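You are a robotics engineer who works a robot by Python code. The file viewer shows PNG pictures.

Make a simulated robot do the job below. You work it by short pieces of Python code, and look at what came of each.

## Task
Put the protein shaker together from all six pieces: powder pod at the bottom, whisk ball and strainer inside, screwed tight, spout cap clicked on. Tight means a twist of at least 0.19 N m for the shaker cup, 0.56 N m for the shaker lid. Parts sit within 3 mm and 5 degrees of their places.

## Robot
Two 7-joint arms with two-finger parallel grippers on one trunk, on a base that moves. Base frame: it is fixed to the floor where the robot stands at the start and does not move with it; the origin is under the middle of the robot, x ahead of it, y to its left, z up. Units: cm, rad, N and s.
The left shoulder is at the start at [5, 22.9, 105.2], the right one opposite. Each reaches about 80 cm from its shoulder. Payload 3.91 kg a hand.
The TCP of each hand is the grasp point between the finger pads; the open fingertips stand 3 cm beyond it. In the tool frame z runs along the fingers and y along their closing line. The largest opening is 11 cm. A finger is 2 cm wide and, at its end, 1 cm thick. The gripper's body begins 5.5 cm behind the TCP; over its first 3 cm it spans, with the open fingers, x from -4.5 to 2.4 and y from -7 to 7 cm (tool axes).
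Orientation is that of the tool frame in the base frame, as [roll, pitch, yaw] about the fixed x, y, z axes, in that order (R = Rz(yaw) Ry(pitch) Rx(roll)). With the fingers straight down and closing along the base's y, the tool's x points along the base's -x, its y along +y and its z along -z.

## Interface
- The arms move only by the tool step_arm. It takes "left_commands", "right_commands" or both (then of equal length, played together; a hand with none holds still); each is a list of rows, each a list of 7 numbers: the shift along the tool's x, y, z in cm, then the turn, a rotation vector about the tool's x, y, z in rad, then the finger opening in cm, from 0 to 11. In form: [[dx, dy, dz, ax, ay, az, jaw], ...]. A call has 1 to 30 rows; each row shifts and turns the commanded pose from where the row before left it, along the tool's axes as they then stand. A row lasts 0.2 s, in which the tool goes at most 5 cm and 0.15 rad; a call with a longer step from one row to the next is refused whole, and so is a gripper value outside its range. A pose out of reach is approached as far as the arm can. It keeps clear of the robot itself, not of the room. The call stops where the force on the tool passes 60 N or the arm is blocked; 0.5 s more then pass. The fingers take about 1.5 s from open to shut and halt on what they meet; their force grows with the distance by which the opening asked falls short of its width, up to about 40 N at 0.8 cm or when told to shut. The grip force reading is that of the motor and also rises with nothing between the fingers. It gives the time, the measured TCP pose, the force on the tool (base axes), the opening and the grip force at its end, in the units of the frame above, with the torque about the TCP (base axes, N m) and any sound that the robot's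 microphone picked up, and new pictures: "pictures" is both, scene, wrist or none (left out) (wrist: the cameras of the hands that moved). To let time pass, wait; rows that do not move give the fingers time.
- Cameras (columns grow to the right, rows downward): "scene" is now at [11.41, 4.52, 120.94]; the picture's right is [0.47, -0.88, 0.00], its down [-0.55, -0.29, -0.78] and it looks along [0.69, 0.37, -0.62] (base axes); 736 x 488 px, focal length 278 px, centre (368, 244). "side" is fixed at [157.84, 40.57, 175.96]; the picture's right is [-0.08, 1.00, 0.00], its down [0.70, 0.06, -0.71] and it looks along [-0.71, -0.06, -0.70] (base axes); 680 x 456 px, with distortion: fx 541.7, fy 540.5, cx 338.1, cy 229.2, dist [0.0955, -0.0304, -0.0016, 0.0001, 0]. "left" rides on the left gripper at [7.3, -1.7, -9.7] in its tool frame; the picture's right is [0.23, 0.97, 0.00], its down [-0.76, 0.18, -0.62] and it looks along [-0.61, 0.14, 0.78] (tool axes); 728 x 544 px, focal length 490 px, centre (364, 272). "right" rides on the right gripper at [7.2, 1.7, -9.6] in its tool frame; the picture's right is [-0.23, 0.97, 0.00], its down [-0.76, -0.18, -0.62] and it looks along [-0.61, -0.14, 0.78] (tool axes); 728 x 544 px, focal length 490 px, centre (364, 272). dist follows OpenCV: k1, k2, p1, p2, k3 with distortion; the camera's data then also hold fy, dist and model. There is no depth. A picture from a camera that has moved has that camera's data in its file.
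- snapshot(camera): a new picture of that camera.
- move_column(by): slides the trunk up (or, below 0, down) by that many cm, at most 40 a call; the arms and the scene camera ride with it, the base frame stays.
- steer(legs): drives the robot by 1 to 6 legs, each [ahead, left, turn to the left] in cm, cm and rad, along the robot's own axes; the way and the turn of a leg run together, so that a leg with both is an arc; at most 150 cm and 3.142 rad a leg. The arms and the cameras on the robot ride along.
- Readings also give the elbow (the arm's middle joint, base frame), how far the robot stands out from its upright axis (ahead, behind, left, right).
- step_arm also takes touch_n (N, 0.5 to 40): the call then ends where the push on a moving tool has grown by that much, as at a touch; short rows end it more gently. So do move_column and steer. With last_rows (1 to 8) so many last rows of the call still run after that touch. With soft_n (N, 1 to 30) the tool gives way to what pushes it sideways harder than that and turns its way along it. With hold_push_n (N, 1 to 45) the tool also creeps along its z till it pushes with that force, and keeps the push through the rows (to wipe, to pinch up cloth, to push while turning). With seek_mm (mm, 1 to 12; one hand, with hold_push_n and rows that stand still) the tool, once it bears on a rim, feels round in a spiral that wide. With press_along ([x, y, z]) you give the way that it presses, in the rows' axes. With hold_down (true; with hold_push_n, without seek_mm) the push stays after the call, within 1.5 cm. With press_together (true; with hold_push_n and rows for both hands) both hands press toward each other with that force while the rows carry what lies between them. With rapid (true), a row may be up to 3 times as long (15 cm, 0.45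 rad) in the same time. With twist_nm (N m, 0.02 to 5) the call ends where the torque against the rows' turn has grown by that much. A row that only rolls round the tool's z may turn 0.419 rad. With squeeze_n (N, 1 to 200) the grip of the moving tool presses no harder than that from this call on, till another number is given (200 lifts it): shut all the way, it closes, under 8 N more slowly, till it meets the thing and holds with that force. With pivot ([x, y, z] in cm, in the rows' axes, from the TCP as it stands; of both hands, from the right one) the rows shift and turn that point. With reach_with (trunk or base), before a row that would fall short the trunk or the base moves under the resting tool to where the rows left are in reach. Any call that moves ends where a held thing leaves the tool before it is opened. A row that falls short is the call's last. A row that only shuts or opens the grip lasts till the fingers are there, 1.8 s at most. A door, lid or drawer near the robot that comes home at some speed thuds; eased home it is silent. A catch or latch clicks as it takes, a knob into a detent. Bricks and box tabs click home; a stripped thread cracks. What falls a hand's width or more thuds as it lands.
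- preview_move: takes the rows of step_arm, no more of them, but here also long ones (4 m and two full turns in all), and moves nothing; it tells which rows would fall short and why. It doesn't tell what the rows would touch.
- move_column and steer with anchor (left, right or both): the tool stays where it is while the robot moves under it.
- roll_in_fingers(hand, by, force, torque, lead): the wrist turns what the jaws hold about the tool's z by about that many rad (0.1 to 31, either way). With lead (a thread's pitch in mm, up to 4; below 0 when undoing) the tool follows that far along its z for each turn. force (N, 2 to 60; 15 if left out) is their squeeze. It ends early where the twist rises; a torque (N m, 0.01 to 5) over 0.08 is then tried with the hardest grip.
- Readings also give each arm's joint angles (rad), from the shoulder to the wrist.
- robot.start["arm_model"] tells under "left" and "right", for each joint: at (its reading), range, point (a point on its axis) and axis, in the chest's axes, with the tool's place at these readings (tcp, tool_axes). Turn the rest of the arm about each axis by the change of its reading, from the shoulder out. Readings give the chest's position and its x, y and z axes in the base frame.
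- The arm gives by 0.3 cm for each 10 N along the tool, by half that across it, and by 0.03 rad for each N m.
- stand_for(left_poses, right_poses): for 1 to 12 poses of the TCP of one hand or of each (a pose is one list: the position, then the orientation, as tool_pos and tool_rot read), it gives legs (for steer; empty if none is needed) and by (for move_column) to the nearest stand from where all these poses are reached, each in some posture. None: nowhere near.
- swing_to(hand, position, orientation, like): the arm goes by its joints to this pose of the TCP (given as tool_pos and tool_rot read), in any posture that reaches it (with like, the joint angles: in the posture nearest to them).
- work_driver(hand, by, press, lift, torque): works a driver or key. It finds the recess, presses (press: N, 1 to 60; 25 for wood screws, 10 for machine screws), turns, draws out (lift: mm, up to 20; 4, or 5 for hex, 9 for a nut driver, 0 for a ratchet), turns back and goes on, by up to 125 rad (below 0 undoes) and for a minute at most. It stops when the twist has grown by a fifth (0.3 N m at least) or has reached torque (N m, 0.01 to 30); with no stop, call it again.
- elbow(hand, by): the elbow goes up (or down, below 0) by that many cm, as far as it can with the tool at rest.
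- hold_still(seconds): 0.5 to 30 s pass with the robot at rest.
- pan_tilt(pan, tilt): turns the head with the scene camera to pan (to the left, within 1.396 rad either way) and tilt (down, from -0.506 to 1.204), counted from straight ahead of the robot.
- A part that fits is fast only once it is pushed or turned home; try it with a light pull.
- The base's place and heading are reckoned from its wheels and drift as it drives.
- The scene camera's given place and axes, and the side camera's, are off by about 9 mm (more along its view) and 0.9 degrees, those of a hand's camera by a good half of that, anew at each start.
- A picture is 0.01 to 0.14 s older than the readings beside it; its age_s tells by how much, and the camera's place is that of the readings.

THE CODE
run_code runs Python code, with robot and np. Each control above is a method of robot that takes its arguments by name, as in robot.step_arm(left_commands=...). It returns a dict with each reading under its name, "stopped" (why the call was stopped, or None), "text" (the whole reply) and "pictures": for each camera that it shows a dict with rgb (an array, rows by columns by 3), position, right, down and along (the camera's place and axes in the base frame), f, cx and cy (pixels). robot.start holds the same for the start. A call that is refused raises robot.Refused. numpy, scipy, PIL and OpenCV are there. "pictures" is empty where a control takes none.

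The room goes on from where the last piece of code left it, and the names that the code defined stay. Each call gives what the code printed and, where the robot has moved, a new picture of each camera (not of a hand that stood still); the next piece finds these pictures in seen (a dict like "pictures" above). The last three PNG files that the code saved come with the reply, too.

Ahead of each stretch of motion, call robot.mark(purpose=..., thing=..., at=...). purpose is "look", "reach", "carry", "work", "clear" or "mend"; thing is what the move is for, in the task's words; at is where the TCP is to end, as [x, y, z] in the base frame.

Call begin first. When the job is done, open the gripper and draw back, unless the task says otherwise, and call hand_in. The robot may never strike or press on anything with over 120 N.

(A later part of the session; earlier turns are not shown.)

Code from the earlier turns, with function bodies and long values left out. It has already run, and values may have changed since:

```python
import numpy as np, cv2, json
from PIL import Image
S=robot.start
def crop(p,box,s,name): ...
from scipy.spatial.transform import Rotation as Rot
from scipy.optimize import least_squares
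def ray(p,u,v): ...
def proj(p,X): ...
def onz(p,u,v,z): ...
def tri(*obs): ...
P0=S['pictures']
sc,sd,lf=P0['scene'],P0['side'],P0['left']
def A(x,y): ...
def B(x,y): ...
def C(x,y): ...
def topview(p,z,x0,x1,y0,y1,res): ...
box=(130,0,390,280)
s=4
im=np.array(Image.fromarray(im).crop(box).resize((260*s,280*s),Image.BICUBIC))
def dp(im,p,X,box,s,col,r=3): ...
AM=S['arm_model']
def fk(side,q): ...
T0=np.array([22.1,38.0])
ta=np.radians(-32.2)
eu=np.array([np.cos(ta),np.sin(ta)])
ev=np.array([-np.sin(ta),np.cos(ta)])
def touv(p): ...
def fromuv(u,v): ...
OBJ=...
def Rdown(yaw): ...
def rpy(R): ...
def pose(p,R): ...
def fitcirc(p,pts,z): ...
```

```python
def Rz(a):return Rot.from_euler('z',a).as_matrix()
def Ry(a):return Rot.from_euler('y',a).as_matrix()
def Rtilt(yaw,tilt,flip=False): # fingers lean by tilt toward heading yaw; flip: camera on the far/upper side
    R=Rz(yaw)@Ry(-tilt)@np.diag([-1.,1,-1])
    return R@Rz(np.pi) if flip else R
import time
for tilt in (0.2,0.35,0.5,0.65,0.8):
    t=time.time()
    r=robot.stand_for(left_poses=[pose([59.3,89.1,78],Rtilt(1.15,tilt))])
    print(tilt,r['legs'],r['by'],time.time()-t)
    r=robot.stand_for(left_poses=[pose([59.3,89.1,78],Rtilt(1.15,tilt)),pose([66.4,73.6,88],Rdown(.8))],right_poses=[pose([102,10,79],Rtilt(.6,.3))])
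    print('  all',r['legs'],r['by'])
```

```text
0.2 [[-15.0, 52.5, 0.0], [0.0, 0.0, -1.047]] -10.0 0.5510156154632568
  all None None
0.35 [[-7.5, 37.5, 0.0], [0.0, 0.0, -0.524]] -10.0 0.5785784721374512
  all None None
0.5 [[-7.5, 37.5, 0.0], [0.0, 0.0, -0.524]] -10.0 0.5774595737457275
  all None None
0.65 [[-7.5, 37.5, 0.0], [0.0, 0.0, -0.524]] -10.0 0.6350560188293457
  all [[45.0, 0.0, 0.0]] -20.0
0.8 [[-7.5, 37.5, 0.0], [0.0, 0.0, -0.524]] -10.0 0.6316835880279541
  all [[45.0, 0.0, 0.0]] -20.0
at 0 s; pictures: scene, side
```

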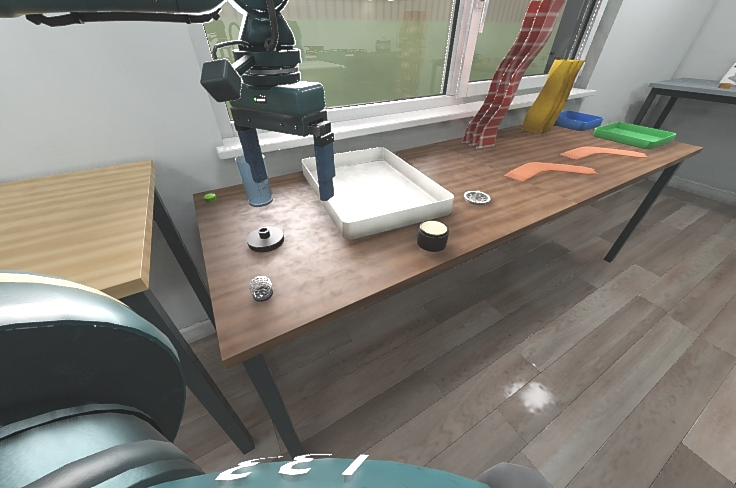

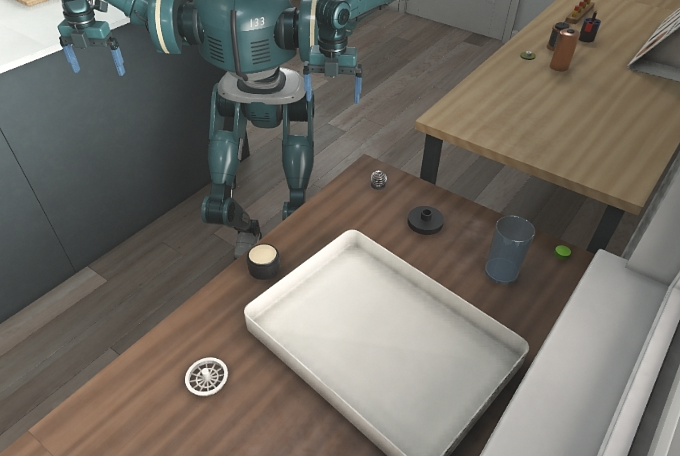

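```python
def jac(side,q):
    m=AM[side];R=np.eye(3);t=np.zeros(3);pts=[];axs=[]
    for i in range(7):
        a=np.array(m['axis'][i]);a=a/np.linalg.norm(a);p=np.array(m['point'][i])
        pts.append(R@p+t);axs.append(R@a)
        Ri=cv2.Rodrigues(a*(q[i]-m['at'][i]))[0]
        t=R@(p-Ri@p)+t;R=R@Ri
    P=R@np.array(m['tcp'])+t;RR=R@np.array(m['tool_axes']).T
    pts=np.array(pts);axs=np.array(axs)
    return P,RR,pts,np.vstack([np.cross(axs,P-pts).T,30*axs.T])
def ik(side,p,R,q0,it=60):
    rg=np.array(AM[side]['range']);q=np.array(q0,float)
    for k in range(it):
        P,RR,pts,J=jac(side,q)
        e=np.r_[p-P,30*cv2.Rodrigues(R@RR.T)[0].ravel()]
        if np.linalg.norm(e)<.05:return q,pts
        dq=J.T@np.linalg.solve(J@J.T+4*np.eye(6),e)
        q=np.clip(q+dq*min(1,.5/np.abs(dq).max()),rg[:,0],rg[:,1])
    return None,None
rng=np.random.default_rng(0)
def sols(side,p,R,st,n=25):
    Rb=Rz(st[2]);pc=Rb.T@(np.array(p)-[st[0],st[1],st[3]]);Rc=Rb.T@R
    rg=np.array(AM[side]['range']);out=[]
    for k in range(n):
        q0=rng.uniform(rg[:,0],rg[:,1]) if k%2 else np.array(AM[side]['at'])*rng.uniform(.3,1.1,7)
        q,pts=ik(side,pc,Rc,q0)
        if q is not None:out.append((np.minimum(q-rg[:,0],rg[:,1]-q).min(),q,pts[3],pts[5]))
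    out.sort(key=lambda a:-a[0]);return pc,out
def show(name,side,p,R,st,k=2):
    pc,o=sols(side,p,R,st);print(name,'chest',pc,len(o))
    for a in o[:k]:print('    m%.2f'%a[0],a[1],'elb',a[2].round(0),'wr',a[3].round(0))
st=[*fromuv(29,-20),np.radians(15),110];print(st)
def tcp(c,R,d):return np.array(c,float)-R[:,2]*d
show('cup','left',[66.4,73.6,88],Rdown(1.0),st)
for y in (-1.2,-.6,0,.6):show('cup on pod %.1f'%y,'left',[71.2,16.1,93],Rdown(y),st)
for y in (1.0,1.3,1.6):
    R=Rtilt(y,np.radians(68),True);show('hold %.1f'%y,'right',tcp([71.2,16.1,77.3],R,2),R,st)
for y,t in ((0,0),(np.pi+.8,.4),(np.pi+1.3,.4),(np.pi+1.3,.6)):
    R=Rtilt(y,t,y>0);show('ball %.1f %.1f'%(y,t),'left',tcp(OBJ['ball'],R,2),R,st)
show('lid','left',[50.8,55.5,78],Rdown(.5),st)
R=Rtilt(.45,.25);show('strainer','right',tcp([102,10,77],R,2.3),R,st)
R=Rtilt(1.2,.4);show('cap','left',tcp([59.3,89.1,75.6],R,2.4),R,st)
```

```text
[np.float64(35.98207629628476), np.float64(5.6227246713975525), np.float64(0.2617993877991494), 110]
cup chest [ 46.975  57.788 -22.   ] 16
    m0.42 [ 1.268  1.198 -1.208  1.06  -1.705  1.587 -2.562] elb [18. 51. -3.] wr [47. 58. -3.]
    m0.33 [ 1.073  1.153 -0.876  1.06  -1.856  1.674 -2.581] elb [18. 51. -6.] wr [47. 58. -3.]
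cup on pod -1.2 chest [ 36.73    1.005 -17.   ] 2
    m0.43 [ 2.184  0.171 -2.136  1.907  2.083 -1.02  -0.051] elb [31. 27. 17.] wr [37.  1.  2.]
    m0.30 [ 2.306  0.081 -2.264  1.906  2.25  -0.891 -0.158] elb [29. 24. 20.] wr [37.  1.  2.]
cup on pod -0.6 chest [ 36.73    1.005 -17.   ] 8
    m0.56 [ 1.762  0.322 -1.702  1.907 -1.422  1.445 -2.439] elb [35. 31.  5.] wr [37.  1.  2.]
    m0.52 [ 1.956  0.278 -1.901  1.906 -1.279  1.254 -2.484] elb [33. 30. 11.] wr [37.  1.  2.]
cup on pod 0.0 chest [ 36.73    1.005 -17.   ] 4
    m0.49 [ 2.128  0.202 -2.079  1.906 -1.12   1.078 -1.958] elb [32. 27. 15.] wr [37.  1.  2.]
    m0.17 [ 1.366  0.293 -1.296  1.906 -1.691  1.836 -1.833] elb [35. 30. -6.] wr [37.  1.  2.]
cup on pod 0.6 chest [ 36.73    1.005 -17.   ] 6
    m0.08 [ 2.52  -0.143 -2.49   1.906  2.721 -0.694  1.287] elb [24. 17. 24.] wr [37.  1.  2.]
    m0.00 [ 1.201  0.233 -1.126  1.906  1.319 -2.007  1.874] elb [ 34.  28. -10.] wr [37.  1.  2.]
hold 1.0 chest [ 35.358  -0.243 -31.951] 11
    m0.35 [ 1.007  0.644 -2.003  2.166 -0.581 -0.964 -1.464] elb [ 26. -40. -15.] wr [ 22. -12. -25.]
    m0.17 [-0.421 -0.024 -0.381  2.166 -2.694  0.727 -0.666] elb [ -6. -21. -29.] wr [ 22. -12. -25.]
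hold 1.3 chest [ 35.788  -0.592 -31.951] 18
    m0.41 [-0.228  0.187 -0.375  2.1   -2.286  0.868 -0.812] elb [ -0. -28. -30.] wr [ 27. -16. -25.]
    m0.41 [-0.073  0.462 -0.616  2.1   -2.347  0.63  -0.493] elb [  5. -36. -28.] wr [ 27. -16. -25.]
hold 1.6 chest [ 36.302  -0.799 -31.951] 20
    m0.55 [ 0.957  0.82  -1.723  1.964 -1.287  0.046 -0.951] elb [ 23. -44. -13.] wr [ 32. -18. -25.]
    m0.55 [ 0.451  0.762 -1.104  1.965 -1.675  0.415 -0.8  ] elb [ 16. -43. -21.] wr [ 32. -18. -25.]
ball 0.0 0.0 chest [  9.71   35.783 -30.6  ] 0
ball 3.9 0.4 chest [ 10.379  36.183 -30.758] 25
    m0.07 [-0.663  2.392 -0.702  2.445 -1.035  0.208 -2.52 ] elb [20. 45. 16.] wr [ 17.  40. -13.]
    m0.07 [ 1.225  1.99  -1.953  2.445 -1.682  1.241 -2.2  ] elb [-6. 52.  3.] wr [ 17.  40. -13.]
ball 4.4 0.4 chest [ 10.106  36.454 -30.758] 22
    m0.10 [-0.183  2.172 -1.078  2.411 -1.067  0.35  -2.248] elb [ 9. 49. 16.] wr [ 14.  43. -13.]
    m0.10 [ 0.293  2.079 -1.371  2.411 -1.352  0.607 -2.034] elb [ 2. 51. 13.] wr [ 14.  43. -13.]
ball 4.4 0.6 chest [ 10.284  36.756 -30.949] 23
    m0.26 [ 1.398  2.09  -2.093  2.258 -1.359  1.253 -2.111] elb [-9. 51.  1.] wr [ 16.  46. -15.]
    m0.25 [ 0.251  2.009 -1.319  2.258 -0.994  0.764 -2.347] elb [ 3. 52. 11.] wr [ 16.  46. -15.]
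lid chest [ 27.222  44.343 -32.   ] 24
    m0.40 [-0.329  2.01  -0.499  2.113 -1.592  0.64  -2.392] elb [11. 51. 11.] wr [ 27.  44. -13.]
    m0.40 [ 0.129  1.803 -0.783  2.113 -1.71   0.898 -2.421] elb [ 6. 53.  6.] wr [ 27.  44. -13.]
strainer chest [ 64.342 -12.965 -30.772] 9
    m0.35 [ 0.924 -0.05  -0.275  0.887  0.179 -1.545  0.061] elb [ 31. -21. -17.] wr [ 60. -14. -12.]
    m0.34 [ 1.434  0.268 -1.772  0.887 -1.642  1.079 -2.659] elb [ 35. -29.  -5.] wr [ 60. -14. -12.]
cap chest [ 43.576  73.844 -32.189] 12
    m0.70 [ 0.674  0.742  0.558  0.737  0.093 -1.289  0.065] elb [ 20.  45. -16.] wr [ 39.  68. -15.]
    m0.70 [ 0.602  1.064 -0.279  0.736  0.871 -1.132  0.382] elb [ 15.  50. -12.] wr [ 39.  68. -15.]
at 0 s; pictures: none, as the robot has not moved
```

```python
LOG=[]
def brief(r):
    global last
    last=r;LOG.append({k:v for k,v in r.items() if k!='pictures'});print(r['text'])
robot.mark(purpose='reach',thing='shaker cup',at=[65.4,43.4,105.5])
r=robot.steer(legs=[[36.7,0,0.262]]);brief(r)
```

```text
clock: 6.7
left_tool_pos: [63.22, 42.75, 105.63]
left_tool_rot: [3.141, 0.0, -2.88]
left_contact_force: [-0.2, -0.5, -0.3]
left_wrist_torque: [-0.02, 0.0, 0.02]
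left_gripper_width: 11.0
left_gripper_force: 0.1
left_joint angles: [-0.346, 2.224, 0.668, 1.901, -0.922, 1.571, -2.48]
left_elbow: [34.88, 53.05, 123.41]
right_tool_pos: [71.01, -20.98, 104.34]
right_tool_rot: [3.139, 0.001, -2.884]
right_contact_force: [0.0, -1.1, 0.0]
right_wrist_torque: [0.0, 0.02, -0.01]
right_gripper_width: 10.99
right_gripper_force: 0.0
right_joint angles: [0.209, 2.044, 0.227, 2.169, -0.934, 1.646, -2.512]
right_elbow: [50.85, -43.29, 119.8]
trunk travel left (down, up): [-27.2, 23.1]
robot x, y, heading: [34.77, 4.5, 0.258]
stands out: [42.6, 29.5, 54.2, 57.7]
chest position: [34.2, 4.4, 105.21]
chest axes: [[0.9663, 0.2575, 0.0], [-0.2575, 0.9663, 0.0], [0.0, 0.0, 1.0]]
head pan, tilt: [0.489, 0.672]
stops so far: 1
stopped in leg 1: the robot was blocked (the scanner: something stands in the base's way); the commanded pose is now the measured one
at 7 s; pictures: scene, right, left, side
```

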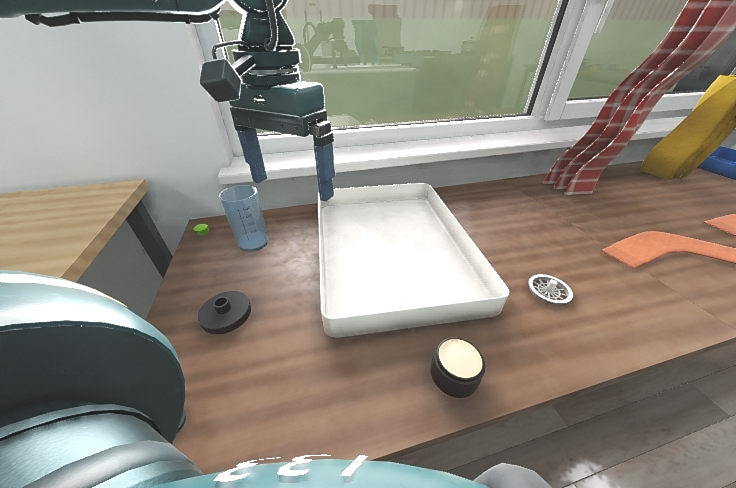

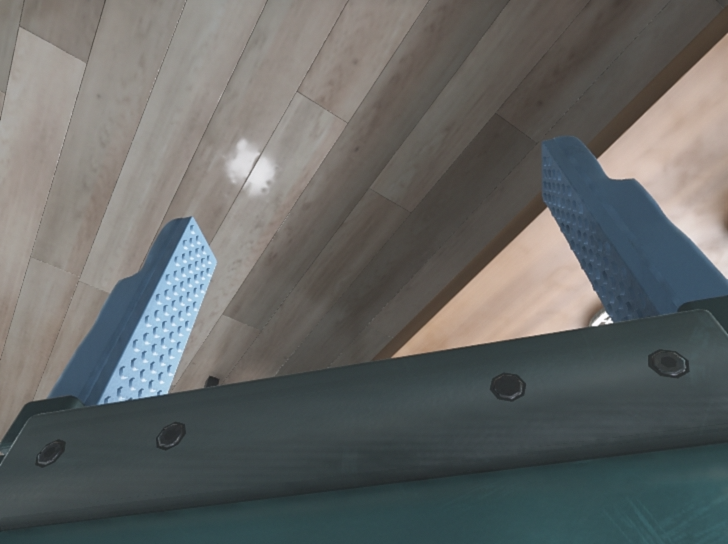

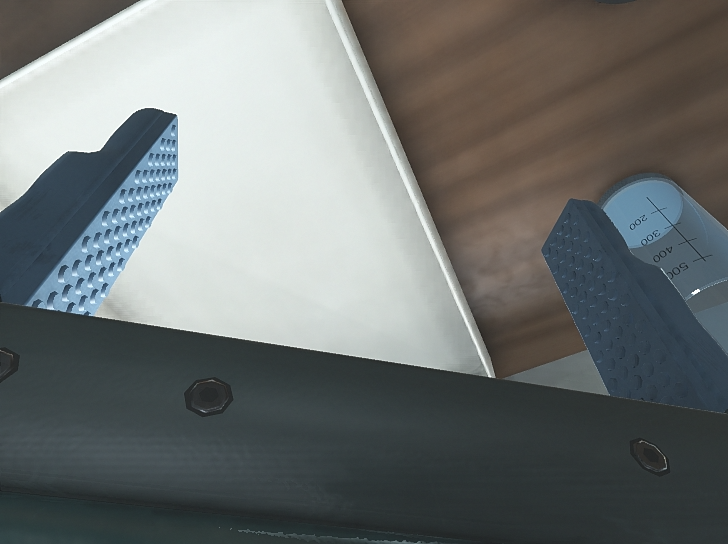

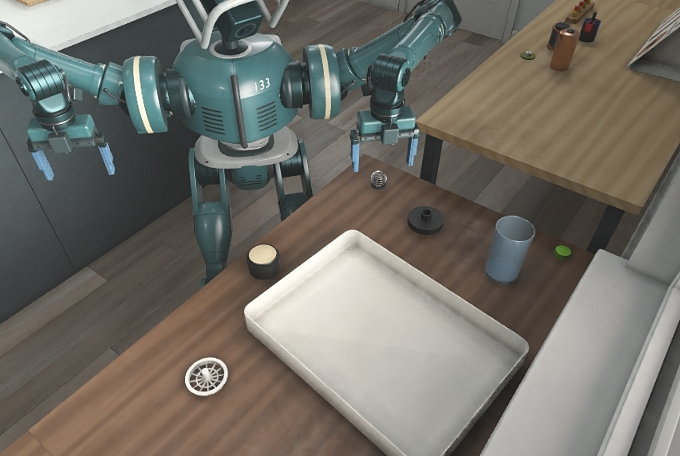

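```python
PIC={}
def tool(r,side):return np.array(r[side+'_tool_pos'],float),Rot.from_euler('xyz',r[side+'_tool_rot']).as_matrix()
def snap(cam,name=None,n=1):
    ims=[]
    for i in range(n):
        r=robot.snapshot(camera=cam);p=dict(r['pictures'][cam]);ims.append(p['rgb'].astype(float))
    p['rgb']=np.mean(ims,0).round().astype(np.uint8);p['cam']=cam;p['state']={k:v for k,v in last.items() if k not in('pictures','text')}
    if name:PIC[name]=p
    return p
r=robot.snapshot(camera='scene');print(r['text'])
for c in ('scene','left','right','side'):
    snap(c,c+'1',3);PIC[c+'0']=dict(P0[c],cam=c,state=S)
crop(PIC['scene1'],(420,325,500,405),12,'a.png')
crop(PIC['scene1'],(185,175,285,340),7,'b.png')
crop(PIC['scene1'],(515,260,585,315),14,'c.png')
print(PIC['scene1']['position'],PIC['scene1']['along'])
```

```text
taken
[ 44.15  11.68 120.94] [ 0.573  0.534 -0.622]
at 7 s; pictures: a.png, b.png, c.png
```

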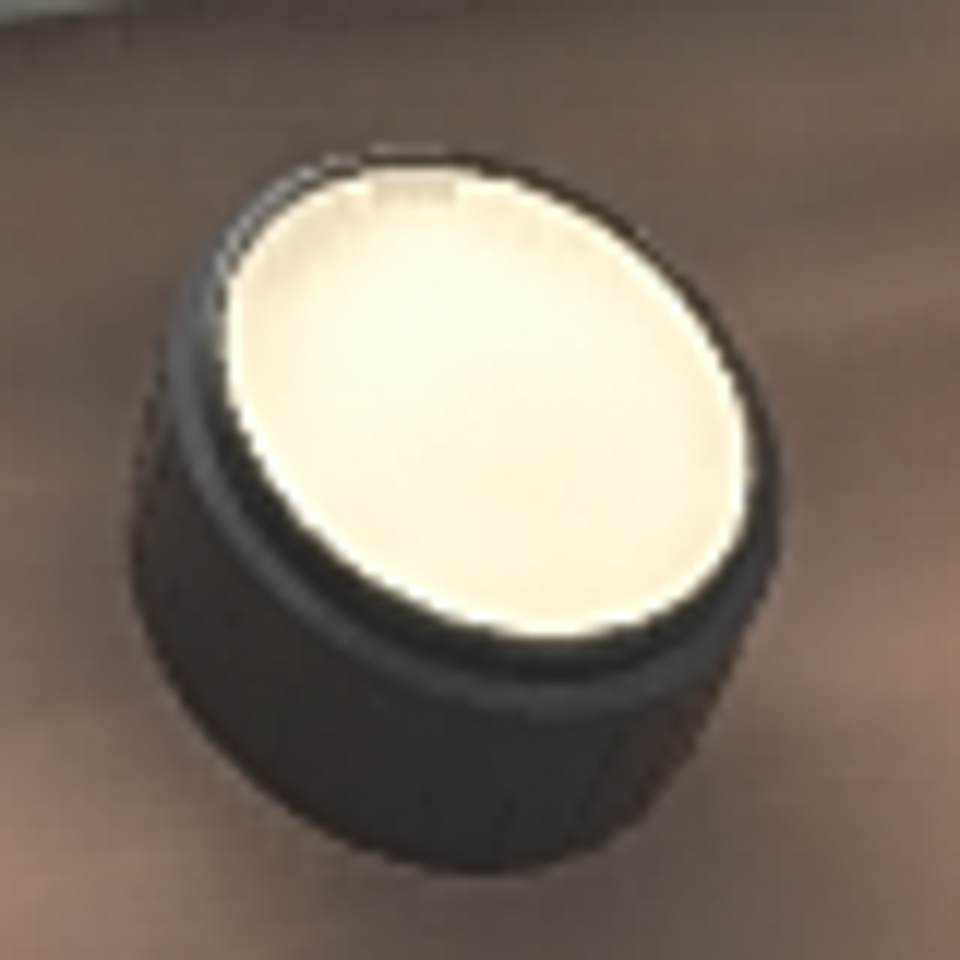

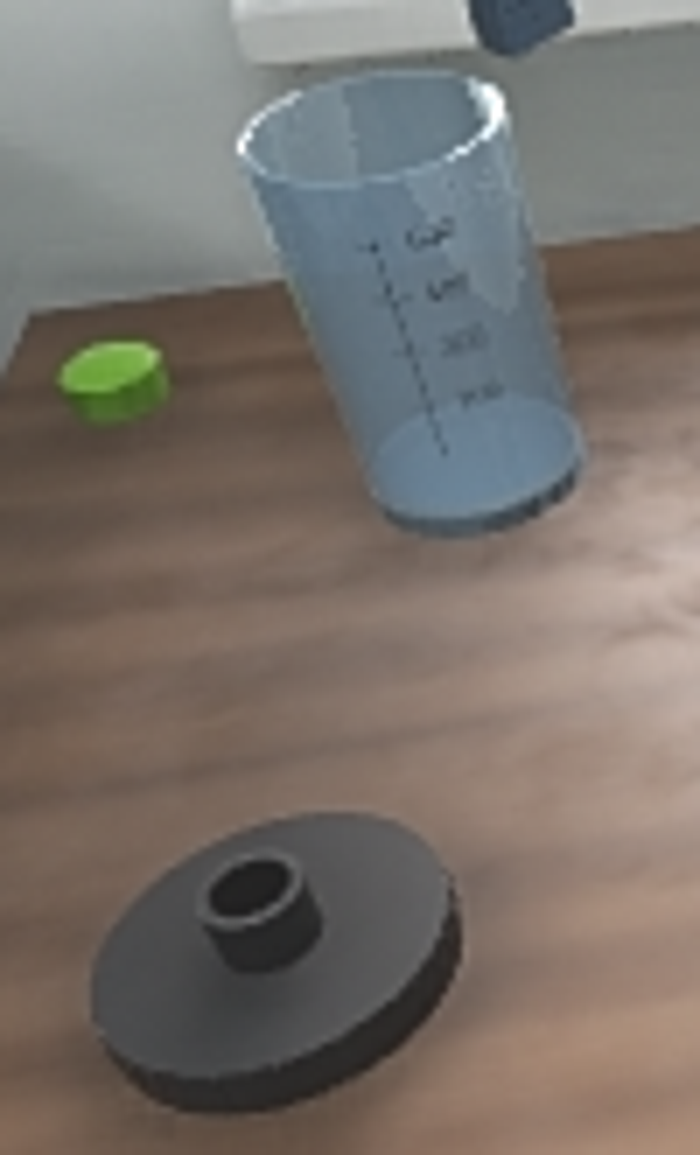

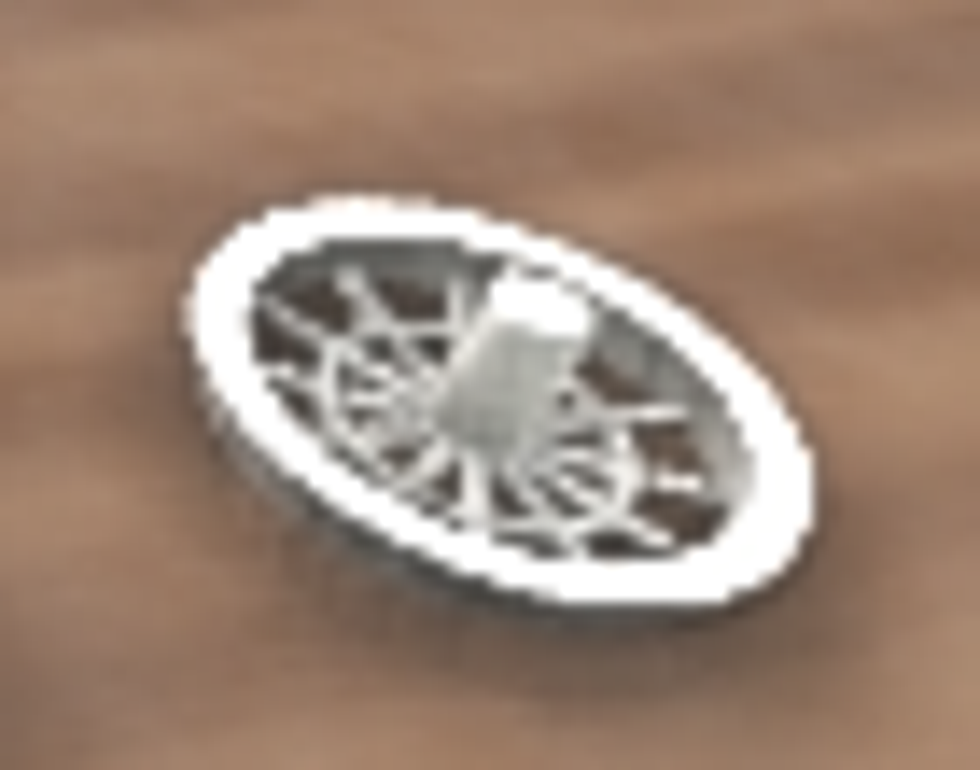

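```python
def fingerpts(state,side):
    p,R=tool(state,side);w=state[side+'_gripper_width']/2
    L=[[sx,sy*(w+t),3] for sy in(-1,1) for t in (0,1) for sx in(1,-1)]+[[sx,sy*w,z] for sy in(-1,1) for z in (0,-3) for sx in(1,-1)]
    return np.array(L)@R.T+p
def view(p,box,s,name,pts=(),curves=(),gamma=1,grid=0):
    im=Image.fromarray(p['rgb']).crop(box);im=np.array(im.resize((int(im.width*s),int(im.height*s)),Image.BICUBIC))
    if gamma!=1:im=(255*(im/255.)**gamma).astype(np.uint8)
    for X in pts:dp(im,p,X,box,s,(255,0,0),2)
    for X in curves:dp(im,p,X,box,s,(255,0,255),1)
    if grid:
        for u in range(-(-box[0]//grid)*grid,box[2],grid):
            x=int((u+.5-box[0])*s);cv2.line(im,(x,0),(x,8),(255,255,0));cv2.putText(im,str(u),(x+2,18),0,.4,(255,255,0))
        for v in range(-(-box[1]//grid)*grid,box[3],grid):
            y=int((v+.5-box[1])*s);cv2.line(im,(0,y),(8,y),(255,255,0));cv2.putText(im,str(v),(10,y+4),0,.4,(255,255,0))
    if name:Image.fromarray(im).save(name)
    return im
def hcat(ims,name):
    h=max(i.shape[0] for i in ims);o=np.hstack([np.pad(i,((0,h-i.shape[0]),(0,0),(0,0))) for i in ims]);Image.fromarray(o).save(name)
fl=fingerpts(last,'left');fr=fingerpts(last,'right')
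print(proj(PIC['left1'],fl)[[0,1,4,5]],proj(PIC['right1'],fr)[[0,1,4,5]])
hcat([view(PIC['left1'],(10,90,210,330),4,None,[fl]),view(PIC['left1'],(520,180,700,420),4,None,[fl],gamma=.7)],'a.png')
hcat([view(PIC['right1'],(70,190,240,420),4,None,[fr]),view(PIC['right1'],(520,110,700,340),4,None,[fr],gamma=.7)],'b.png')
hcat([view(PIC['scene1'],(235,140,345,210),8,None,[fl]),view(PIC['side1'],(345,120,425,180),8,None,[fl])],'c.png')
```

```text
[[172.075 135.866]
 [172.819 199.242]
 [548.7   215.267]
 [520.695 266.432]] [[183.023 207.236]
 [210.84  259.149]
 [561.346 126.907]
 [560.116 191.278]]
at 7 s; pictures: a.png, b.png, c.png
```

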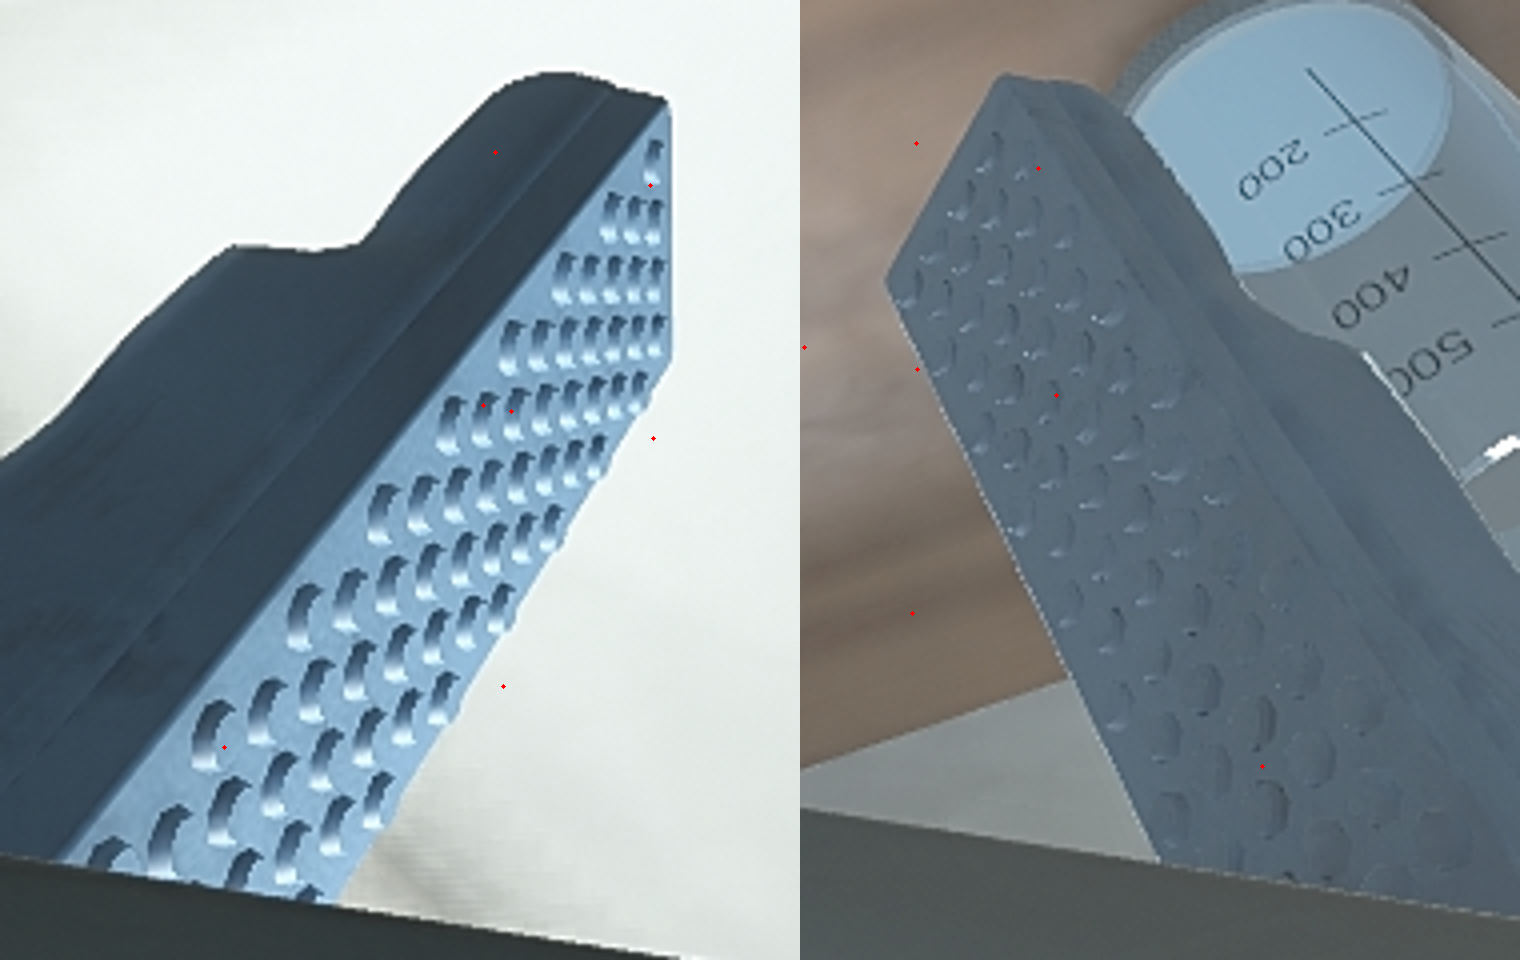

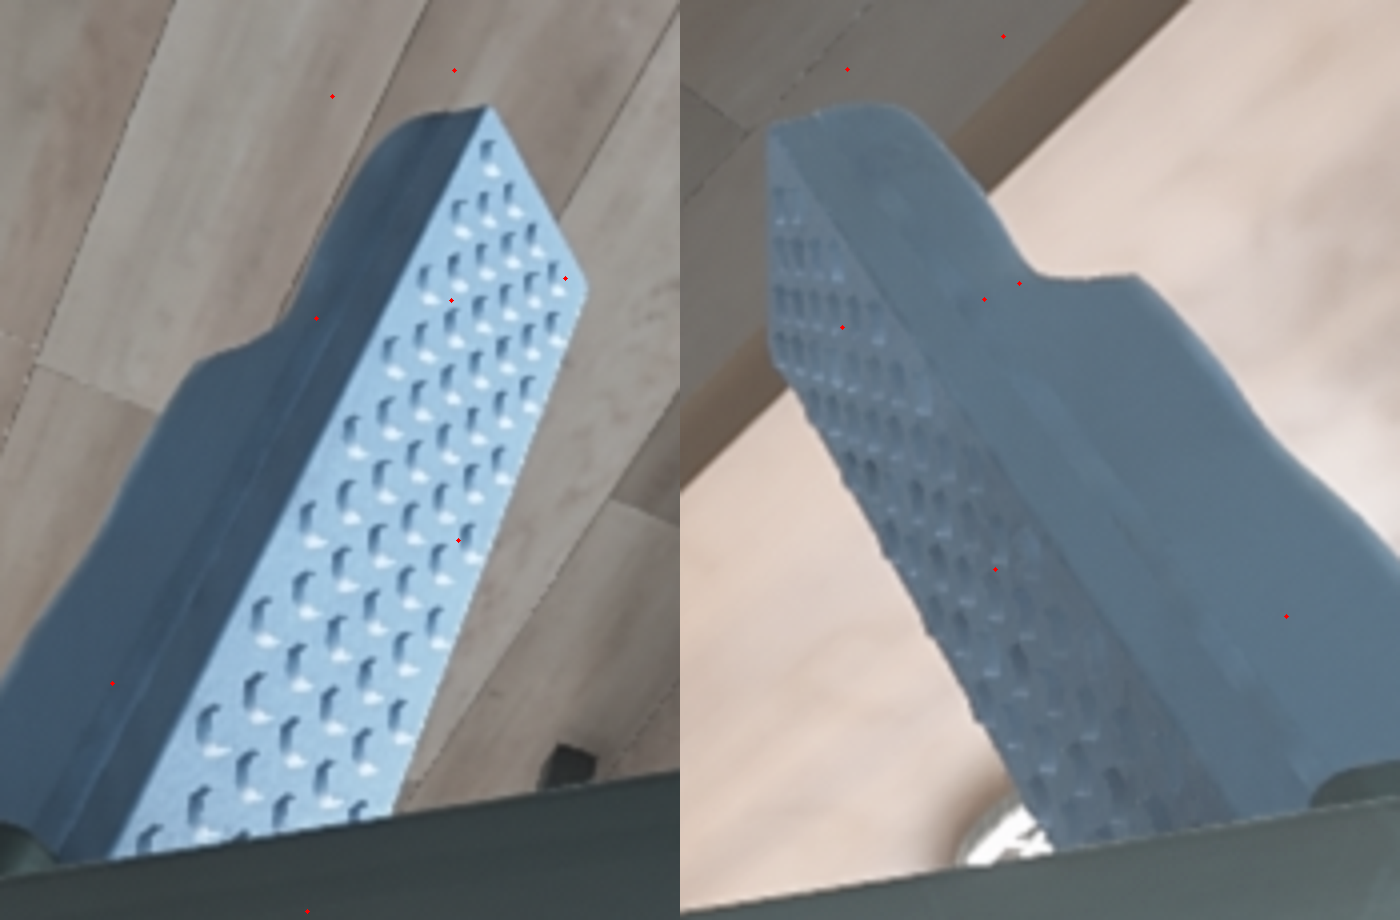

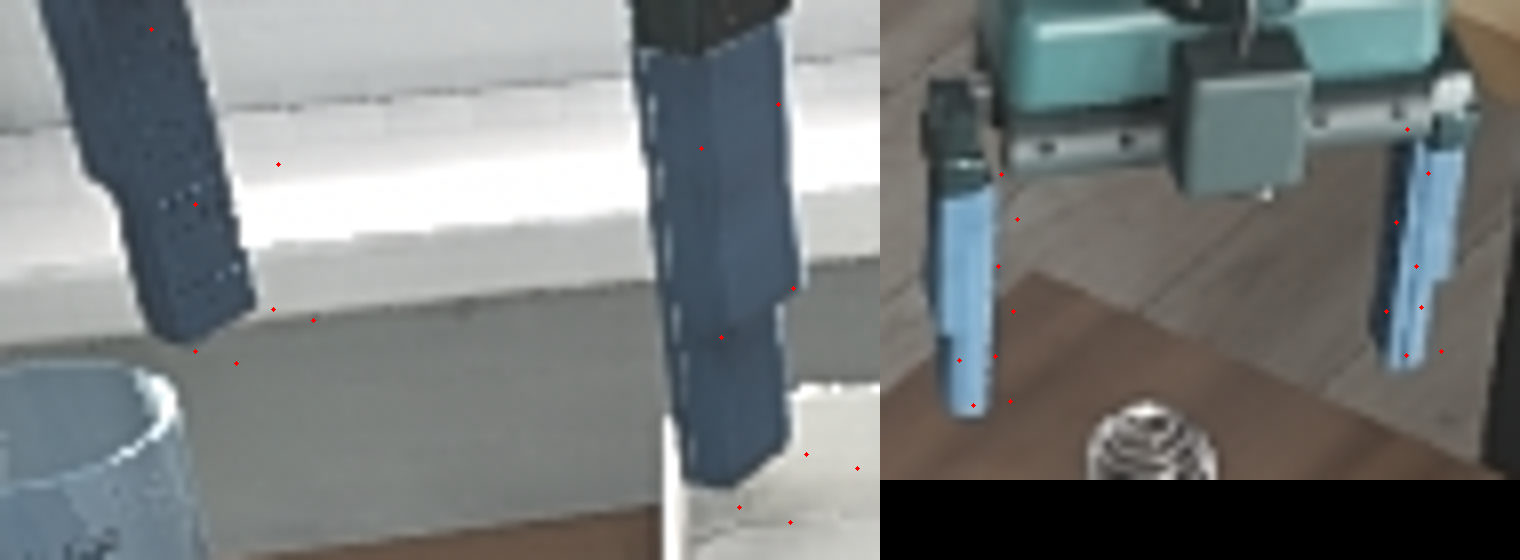

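```python
PAR={};PRI={};OBS={}
def par(n,v,s):PAR[n]=np.atleast_1d(np.array(v,float));PRI[n]=(PAR[n].copy(),np.ones_like(PAR[n])*s)
for c,s,a in (('scene',.7,.012),('side',.7,.012),('left',.4,.007),('right',.4,.007)):par('cam_'+c,[0]*6,np.array([s,s,2*s,a,a,a]))
par('drift0',[0,0,0],np.array([.7,.7,.01]));par('fing',[1,3],np.array([.05,.05]));par('zt',74.8,2)
for n in PIC:
    if n.endswith('0') and n!='side0':PIC[n]['drift']='drift0'
def rod(v):return cv2.Rodrigues(np.array(v,float))[0]
def cam(p):
    if isinstance(p,str):p=PIC[p]
    o=PAR['cam_'+p['cam']];R=np.c_[p['right'],p['down'],p['along']];t=p['position']+R@o[:3];R=R@rod(o[3:])
    if p.get('drift'):
        d=PAR[p['drift']];Q=rod([0,0,d[2]]);t=Q@t+[d[0],d[1],0];R=Q@R
    if p.get('jit'):
        d=PAR[p['jit']];t=t+d[:3];R=rod(d[3:])@R
    return dict(p,position=t,right=R[:,0],down=R[:,1],along=R[:,2])
def norm(p,uv):
    uv=np.array(uv,float).reshape(-1,2);fy=p.get('fy',p['f'])
    if p.get('dist') is not None:
        K=np.array([[p['f'],0,p['cx']],[0,fy,p['cy']],[0,0,1]]);xy=cv2.undistortPoints(uv[:,None],K,np.array(p['dist'],float))[:,0]
    else:xy=(uv-[p['cx'],p['cy']])/[p['f'],fy]
    return np.c_[xy,np.ones(len(xy))]
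CIRC={}
def circ(n,obj,h,r,sh=1,sr=.5):CIRC[n]=obj;par(n,[h,r],np.array([sh,sr]))
def cgeo(n,obj=None,p=None):
    obj=obj or CIRC[n];h,r=PAR[n];o=PAR[obj]
    if len(o)==2:return np.r_[o,PAR['zt'][0]+h],np.eye(3),r
    if len(o)==3:return o+[0,0,h],np.eye(3),r
    Q=rod([o[3],o[4],0])
    if '@' in obj:  # held: pose in the tool frame
        t,R=tool(p['state'],obj.split('@')[1]);Q=R@Q@np.diag([1.,-1,-1]);return t+R@o[:3]+Q[:,2]*h,Q,r
    return o[:3]+Q[:,2]*h,Q,r
def cpts(n,obj=None,p=None,N=120):
    c,Q,r=cgeo(n,obj,p);a=np.linspace(0,2*np.pi,N,endpoint=False);return c+r*(np.outer(np.cos(a),Q[:,0])+np.outer(np.sin(a),Q[:,1]))
def cres(c,xn,ctr,Q,r):
    R=np.c_[c['right'],c['down'],c['along']];H=np.linalg.inv(R.T@np.c_[Q[:,0],Q[:,1],ctr-c['position']])
    X=xn@H.T;rho=np.hypot(X[:,0],X[:,1]);f=rho-r*np.abs(X[:,2])
    g=(X[:,:1]*H[0,:2]+X[:,1:2]*H[1,:2])/rho[:,None]-r*np.sign(X[:,2:])*H[2,:2]
    return f/np.linalg.norm(g,axis=1)*c['f']
def lres(c,xn,a,b):
    R=np.c_[c['right'],c['down'],c['along']];l=R.T@np.cross(a-c['position'],b-c['position']);return xn@l/np.hypot(l[0],l[1])*c['f']
def ocirc(pn,n,uv,sig=.6,obj=None):
    xn=norm(PIC[pn],uv);w=min(1,np.sqrt(8/len(xn)))/sig
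    OBS[(pn,n)]=(lambda c:cres(c,xn,*cgeo(n,obj,c)),w,np.array(uv))
def oline(pn,n,fn,uv,sig=.6):
    xn=norm(PIC[pn],uv);OBS[(pn,n)]=(lambda c:lres(c,xn,*fn(c)),min(1,np.sqrt(4/len(xn)))/sig,np.array(uv))
def opoint(pn,n,fn,uv,sig=.7):
    OBS[(pn,n)]=(lambda c:(proj(c,fn(c))-np.array(uv)).ravel(),1/sig,np.array(uv))
def fpt(c,side,sx,sy,dz=0,t=0):
    p,R=tool(c['state'],side);hw,z=PAR['fing'];return p+R@[sx*hw,sy*(c['state'][side+'_gripper_width']/2+t),z+dz]
def ofing(pn,side,sx,sy,uv=None,edge=None,sig=.8,t=0):
    if uv is not None:opoint(pn,f'f{side}{sx}{sy}',lambda c:fpt(c,side,sx,sy,0,t),uv,sig)
    if edge is not None:oline(pn,f'e{side}{sx}{sy}',lambda c:(fpt(c,side,sx,sy),fpt(c,side,sx,sy,-5)),edge,sig*1.5)
def solve(free=None,verbose=True):
    names=free or list(PAR);ix=np.cumsum([0]+[len(PAR[n]) for n in names])
    def setx(x):
        for i,n in enumerate(names):PAR[n]=x[ix[i]:ix[i+1]].copy()
    def f(x):
        setx(x);cs={pn:cam(pn) for pn in {k[0] for k in OBS}}
        return np.concatenate([o[0](cs[k[0]])*o[1] for k,o in OBS.items()]+[(PAR[n]-PRI[n][0])/PRI[n][1] for n in names])
    r=least_squares(f,np.concatenate([PAR[n] for n in names]),loss='soft_l1',f_scale=2,x_scale=np.concatenate([PRI[n][1] for n in names]),max_nfev=15,ftol=1e-4);setx(r.x)
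    sdv=np.sqrt(np.diag(np.linalg.inv(r.jac.T@r.jac)))
    if verbose:
        print('cost',r.cost)
        for i,n in enumerate(names):
            if verbose is True or any(n.startswith(v) for v in verbose):print(n,PAR[n],'+-',sdv[ix[i]:ix[i+1]])
        print('big:',[(k,round(float(e),1)) for k,o in OBS.items() for e in [np.sqrt(np.mean(o[0](cam(k[0]))**2))] if e>.8])
for k,v in OBJ.items():par(k,v[:2],3)
circ('pod_pow','pod',5.3,3.35);circ('pod_sh','pod',4.5,4.0);circ('pod_bot','pod',0,4,.01)
circ('cup_top','cup',14,4.2);circ('cup_fl','cup',1,3.8);circ('cup_bot','cup',0,3.9,.01)
circ('lid_top','lid',1.7,4.7);circ('lid_bot','lid',0,4.7,.01);circ('spout','lid',3.8,1.4)
circ('cap_top','cap',1.4,1.85);circ('cap_bot','cap',0,1.85,.01)
circ('str_out','strainer',1,4.3);circ('str_in','strainer',1,3.5);circ('knob','strainer',2.6,.7)
def Z(box,s,pts,off=0):return (np.array(pts,float)-[off,0])/s+np.array(box[:2])-.5
ofing('left1','left',1,-1,(177,114.5),(25,304));ofing('left1','left',-1,-1,(177.5,179.5),(93.25,315.25))
ofing('left1','left',1,1,(569.75,197.75));ofing('left1','left',-1,1,(540.75,250),(609.5,394))
ofing('right1','right',1,-1,(191.75,215.75),(96.25,404));ofing('right1','right',-1,-1,(216.5,262),(167.5,393.25))
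ofing('right1','right',1,1,(541.75,141.5),(658.5,315));ofing('right1','right',-1,1,(542.5,199.5),(613.5,322))
ofing('scene1','left',1,1,(257.4,182.6));ofing('scene1','left',-1,1,(266.6,177.6));ofing('scene1','left',1,-1,(320.1,199.75))
ofing('side1','left',-1,-1,Z((345,120),8,(968,418),880),t=.5,sig=1);ofing('side1','left',-1,1,Z((345,120),8,(1405,370),880),t=.5,sig=1)
b=(420,325)
ocirc('scene1','pod_pow',Z(b,12,[(222,335),(405,167),(752,460),(555,639),(330,540),(640,240),(280,220),(700,580)]))
ocirc('scene1','pod_sh',Z(b,12,[(168,365),(240,555),(400,682),(550,716),(700,660),(786,510)]))
ocirc('scene1','pod_bot',Z(b,12,[(135,590),(220,745),(350,845),(480,875),(600,845)]))
b=(185,175)
ocirc('scene1','cup_top',Z(b,7,[(237,152),(320,190),(430,170),(507,108),(420,70),(300,98)]))
ocirc('scene1','cup_fl',Z(b,7,[(372,480),(450,520),(540,490),(582,445),(510,397),(420,418)]))
ocirc('scene1','cup_bot',Z(b,7,[(395,523),(455,537),(540,512)]))
ocirc('scene1','lid_top',Z(b,7,[(91,1000),(200,1078),(350,1025),(453,900),(340,812),(180,872)]))
ocirc('scene1','lid_bot',Z(b,7,[(130,1085),(220,1114),(360,1065),(455,960)]))
ocirc('scene1','spout',Z(b,7,[(198,905),(235,930),(305,875),(265,848)]))
ocirc('scene1','cap_top',Z(b,7,[(58,378),(120,341),(162,357),(100,394)]))
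ocirc('scene1','cap_bot',Z(b,7,[(80,418),(110,424),(160,405)]))
b=(515,260)
ocirc('scene1','str_out',Z(b,14,[(186,315),(360,196),(620,285),(817,490),(660,606),(370,510)]))
ocirc('scene1','knob',Z(b,14,[(488,292),(525,272),(592,318),(555,338)]))
ocirc('side1','cup_top',[A(780,425),A(865,378),A(976,465),A(895,508),A(935,403),A(815,483)])
ocirc('side1','cup_fl',[A(726,640),A(800,592),A(892,665),A(820,708)])
ocirc('side1','lid_top',[A(340,392),A(425,330),A(520,392),A(435,451)])
ocirc('side1','cap_top',[A(1078,550),A(1112,526),A(1156,558),A(1120,581)])
ocirc('side1','pod_pow',[B(533,212),B(700,200),B(612,264),B(622,147)])
ocirc('side1','str_out',[B(150,960),B(410,915),B(300,822),B(258,1057)])
ocirc('side1','knob',[B(250,908),B(273,888),B(295,905)])
ocirc('scene0','pod_pow',[C(963,388),C(1010,364),C(1068,395),C(1020,418)])
ocirc('scene0','lid_top',[C(267,442),C(320,472),C(414,420),C(370,388)])
ocirc('scene0','lid_bot',[C(320,487),C(385,468),C(280,472)])
ocirc('scene0','str_out',[C(1135,263),C(1243,275),C(1200,296),C(1170,243)])
ocirc('left0','lid_top',Z((480,0),4,[(430,796),(585,752),(718,870),(680,975),(690,797)]))
ocirc('left0','lid_bot',Z((480,0),4,[(282,895),(330,810),(420,742),(535,714),(620,730)]))
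ocirc('left0','pod_bot',Z((100,250),6,[(310,190),(420,165),(560,198),(660,280)]))
ocirc('left0','pod_sh',Z((100,250),6,[(200,380),(345,332),(500,372),(610,470)]))
ocirc('left0','pod_pow',Z((100,250),6,[(215,425),(345,388),(480,425),(545,480)]))
ocirc('left1','cup_fl',Z((520,180),4,[(1135,115),(1220,30),(1320,3),(1430,40),(1453,105),(1400,200),(1250,272)],800),sig=1.5)
solve()
```

```text
cost 41.8112213832525
cam_scene [ 0.769  0.633 -0.242  0.008  0.005  0.002] +- [0.16  0.158 0.234 0.003 0.003 0.003]
cam_side [ 0.195  0.028  0.627  0.002  0.005 -0.005] +- [0.502 0.508 0.821 0.004 0.004 0.003]
cam_left [-0.357  0.429  0.632 -0.001 -0.003  0.004] +- [0.045 0.049 0.047 0.003 0.003 0.002]
cam_right [ 0.109 -0.106 -1.087 -0.001  0.001  0.001] +- [0.058 0.068 0.05  0.004 0.004 0.002]
drift0 [-0.251 -0.089 -0.   ] +- [0.251 0.231 0.003]
fing [0.965 3.002] +- [0.009 0.05 ]
zt [75.09] +- [0.282]
ball [36.1 42.7] +- [3. 3.]
lid [51.072 55.713] +- [0.109 0.187]
cap [59.736 88.962] +- [0.186 0.389]
cup [66.97  73.434] +- [0.139 0.263]
pod [71.123 15.919] +- [0.162 0.179]
strainer [101.726   9.893] +- [0.342 0.266]
pod_pow [5.073 3.274] +- [0.123 0.039]
pod_sh [4.359 3.866] +- [0.133 0.056]
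pod_bot [0.    3.863] +- [0.01  0.079]
cup_top [14.642  4.213] +- [0.172 0.059]
cup_fl [0.735 3.797] +- [0.149 0.052]
cup_bot [-0.     3.929] +- [0.01 0.17]
lid_top [1.628 4.678] +- [0.109 0.045]
lid_bot [0.   4.75] +- [0.01  0.071]
spout [3.661 1.394] +- [0.16  0.064]
cap_top [1.258 1.872] +- [0.185 0.068]
cap_bot [-0.  2.] +- [0.01  0.228]
str_out [1.007 4.31 ] +- [0.201 0.054]
str_in [1.  3.5] +- [1.  0.5]
knob [2.903 0.72 ] +- [0.207 0.054]
big: [(('right1', 'eright-1-1'), 1.1), (('right1', 'eright11'), 1.2), (('right1', 'eright-11'), 1.6), (('scene1', 'lid_bot'), 0.8), (('scene0', 'lid_bot'), 0.8)]
at 7 s; pictures: none, as the robot has not moved
```

```python
from scipy.interpolate import PchipInterpolator
from scipy.spatial.transform import Slerp
def ease(n,r=2.5):
    k=np.arange(n)+.5;v=np.minimum(1,np.minimum(k,n-k)/r+.15);return np.r_[0,np.cumsum(v)/v.sum()]
def path(side,wps,n,ts=None,state=None):
    """wps: [(pos,R,jaw)]; smooth path from the present pose, as n rows"""
    state=state or last;p0,R0=tool(state,side)
    Ps=[p0]+[np.array(w[0],float) for w in wps];Rs=[R0]+[w[1] for w in wps];Js=[JAW[side]]+[w[2] for w in wps]
    if ts is None:
        d=[max(np.linalg.norm(Ps[i+1]-Ps[i])/4,Rot.from_matrix(Rs[i].T@Rs[i+1]).magnitude()/.14,.3) for i in range(len(wps))];ts=np.cumsum(d)/sum(d)
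    ts=np.r_[0,ts];ts[-1]=1;s=np.clip(ease(n),0,1)
    P=PchipInterpolator(ts,Ps)(s);R=Slerp(ts,Rot.from_matrix(Rs))(s).as_matrix();J=np.interp(s,ts,Js)
    rows=[[*map(float,R[i].T@(P[i+1]-P[i])),*map(float,Rot.from_matrix(R[i].T@R[i+1]).as_rotvec()),float(J[i+1])] for i in range(n)]
    a=np.array(rows);print(side,'max step %.2f cm %.3f rad'%(np.linalg.norm(a[:,:3],axis=1).max(),np.linalg.norm(a[:,3:6],axis=1).max()))
    return rows
JAW=dict(left=11.,right=11.)
def go(left=None,right=None,**k):
    if left is not None:k['left_commands']=left
    if right is not None:k['right_commands']=right
    r=robot.step_arm(**k)
    if left is not None:JAW['left']=left[-1][6]
    if right is not None:JAW['right']=right[-1][6]
    brief(r);return r
def brief(r):
    global last
    last=r;LOG.append({k:v for k,v in r.items() if k!='pictures'})
    print('\n'.join(l for l in r['text'].split('\n') if not l.startswith(('trunk travel','stands out','chest axes','head pan','robot x'))));print()
def prev(left=None,right=None):
    k={}
    if left is not None:k['left_commands']=left
    if right is not None:k['right_commands']=right
    print(robot.preview_move(**k)['text'])
ZT=PAR['zt'][0]
RH=Rtilt(1.5,np.radians(68),True)
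cp=np.r_[PAR['pod'],ZT+2.6]
pre=tcp(cp,RH,1.8+6.5)
p0,R0=tool(last,'right');Rm=Slerp([0,1],Rot.from_matrix([R0,RH]))(.7).as_matrix()
rr=path('right',[([70.5,-1,87],Rm,11),(pre,RH,11)],20,ts=[.7,1])
ll=path('left',[([*PAR['cup'],96],Rdown(2.6),11)],20)
prev(ll,rr)
```

```text
right max step 2.11 cm 0.117 rad
left max step 1.78 cm 0.128 rad
right hand would fall short: row 17, 18, 19, 20 (row 17: joint 1 at its end (1 is at the shoulder); short by 0.6 cm and 0.035 rad; another posture of the arm reaches the last pose; with reach_with the robot looks for a place from which the rows are in reach)
at 7 s; pictures: scene, side
```

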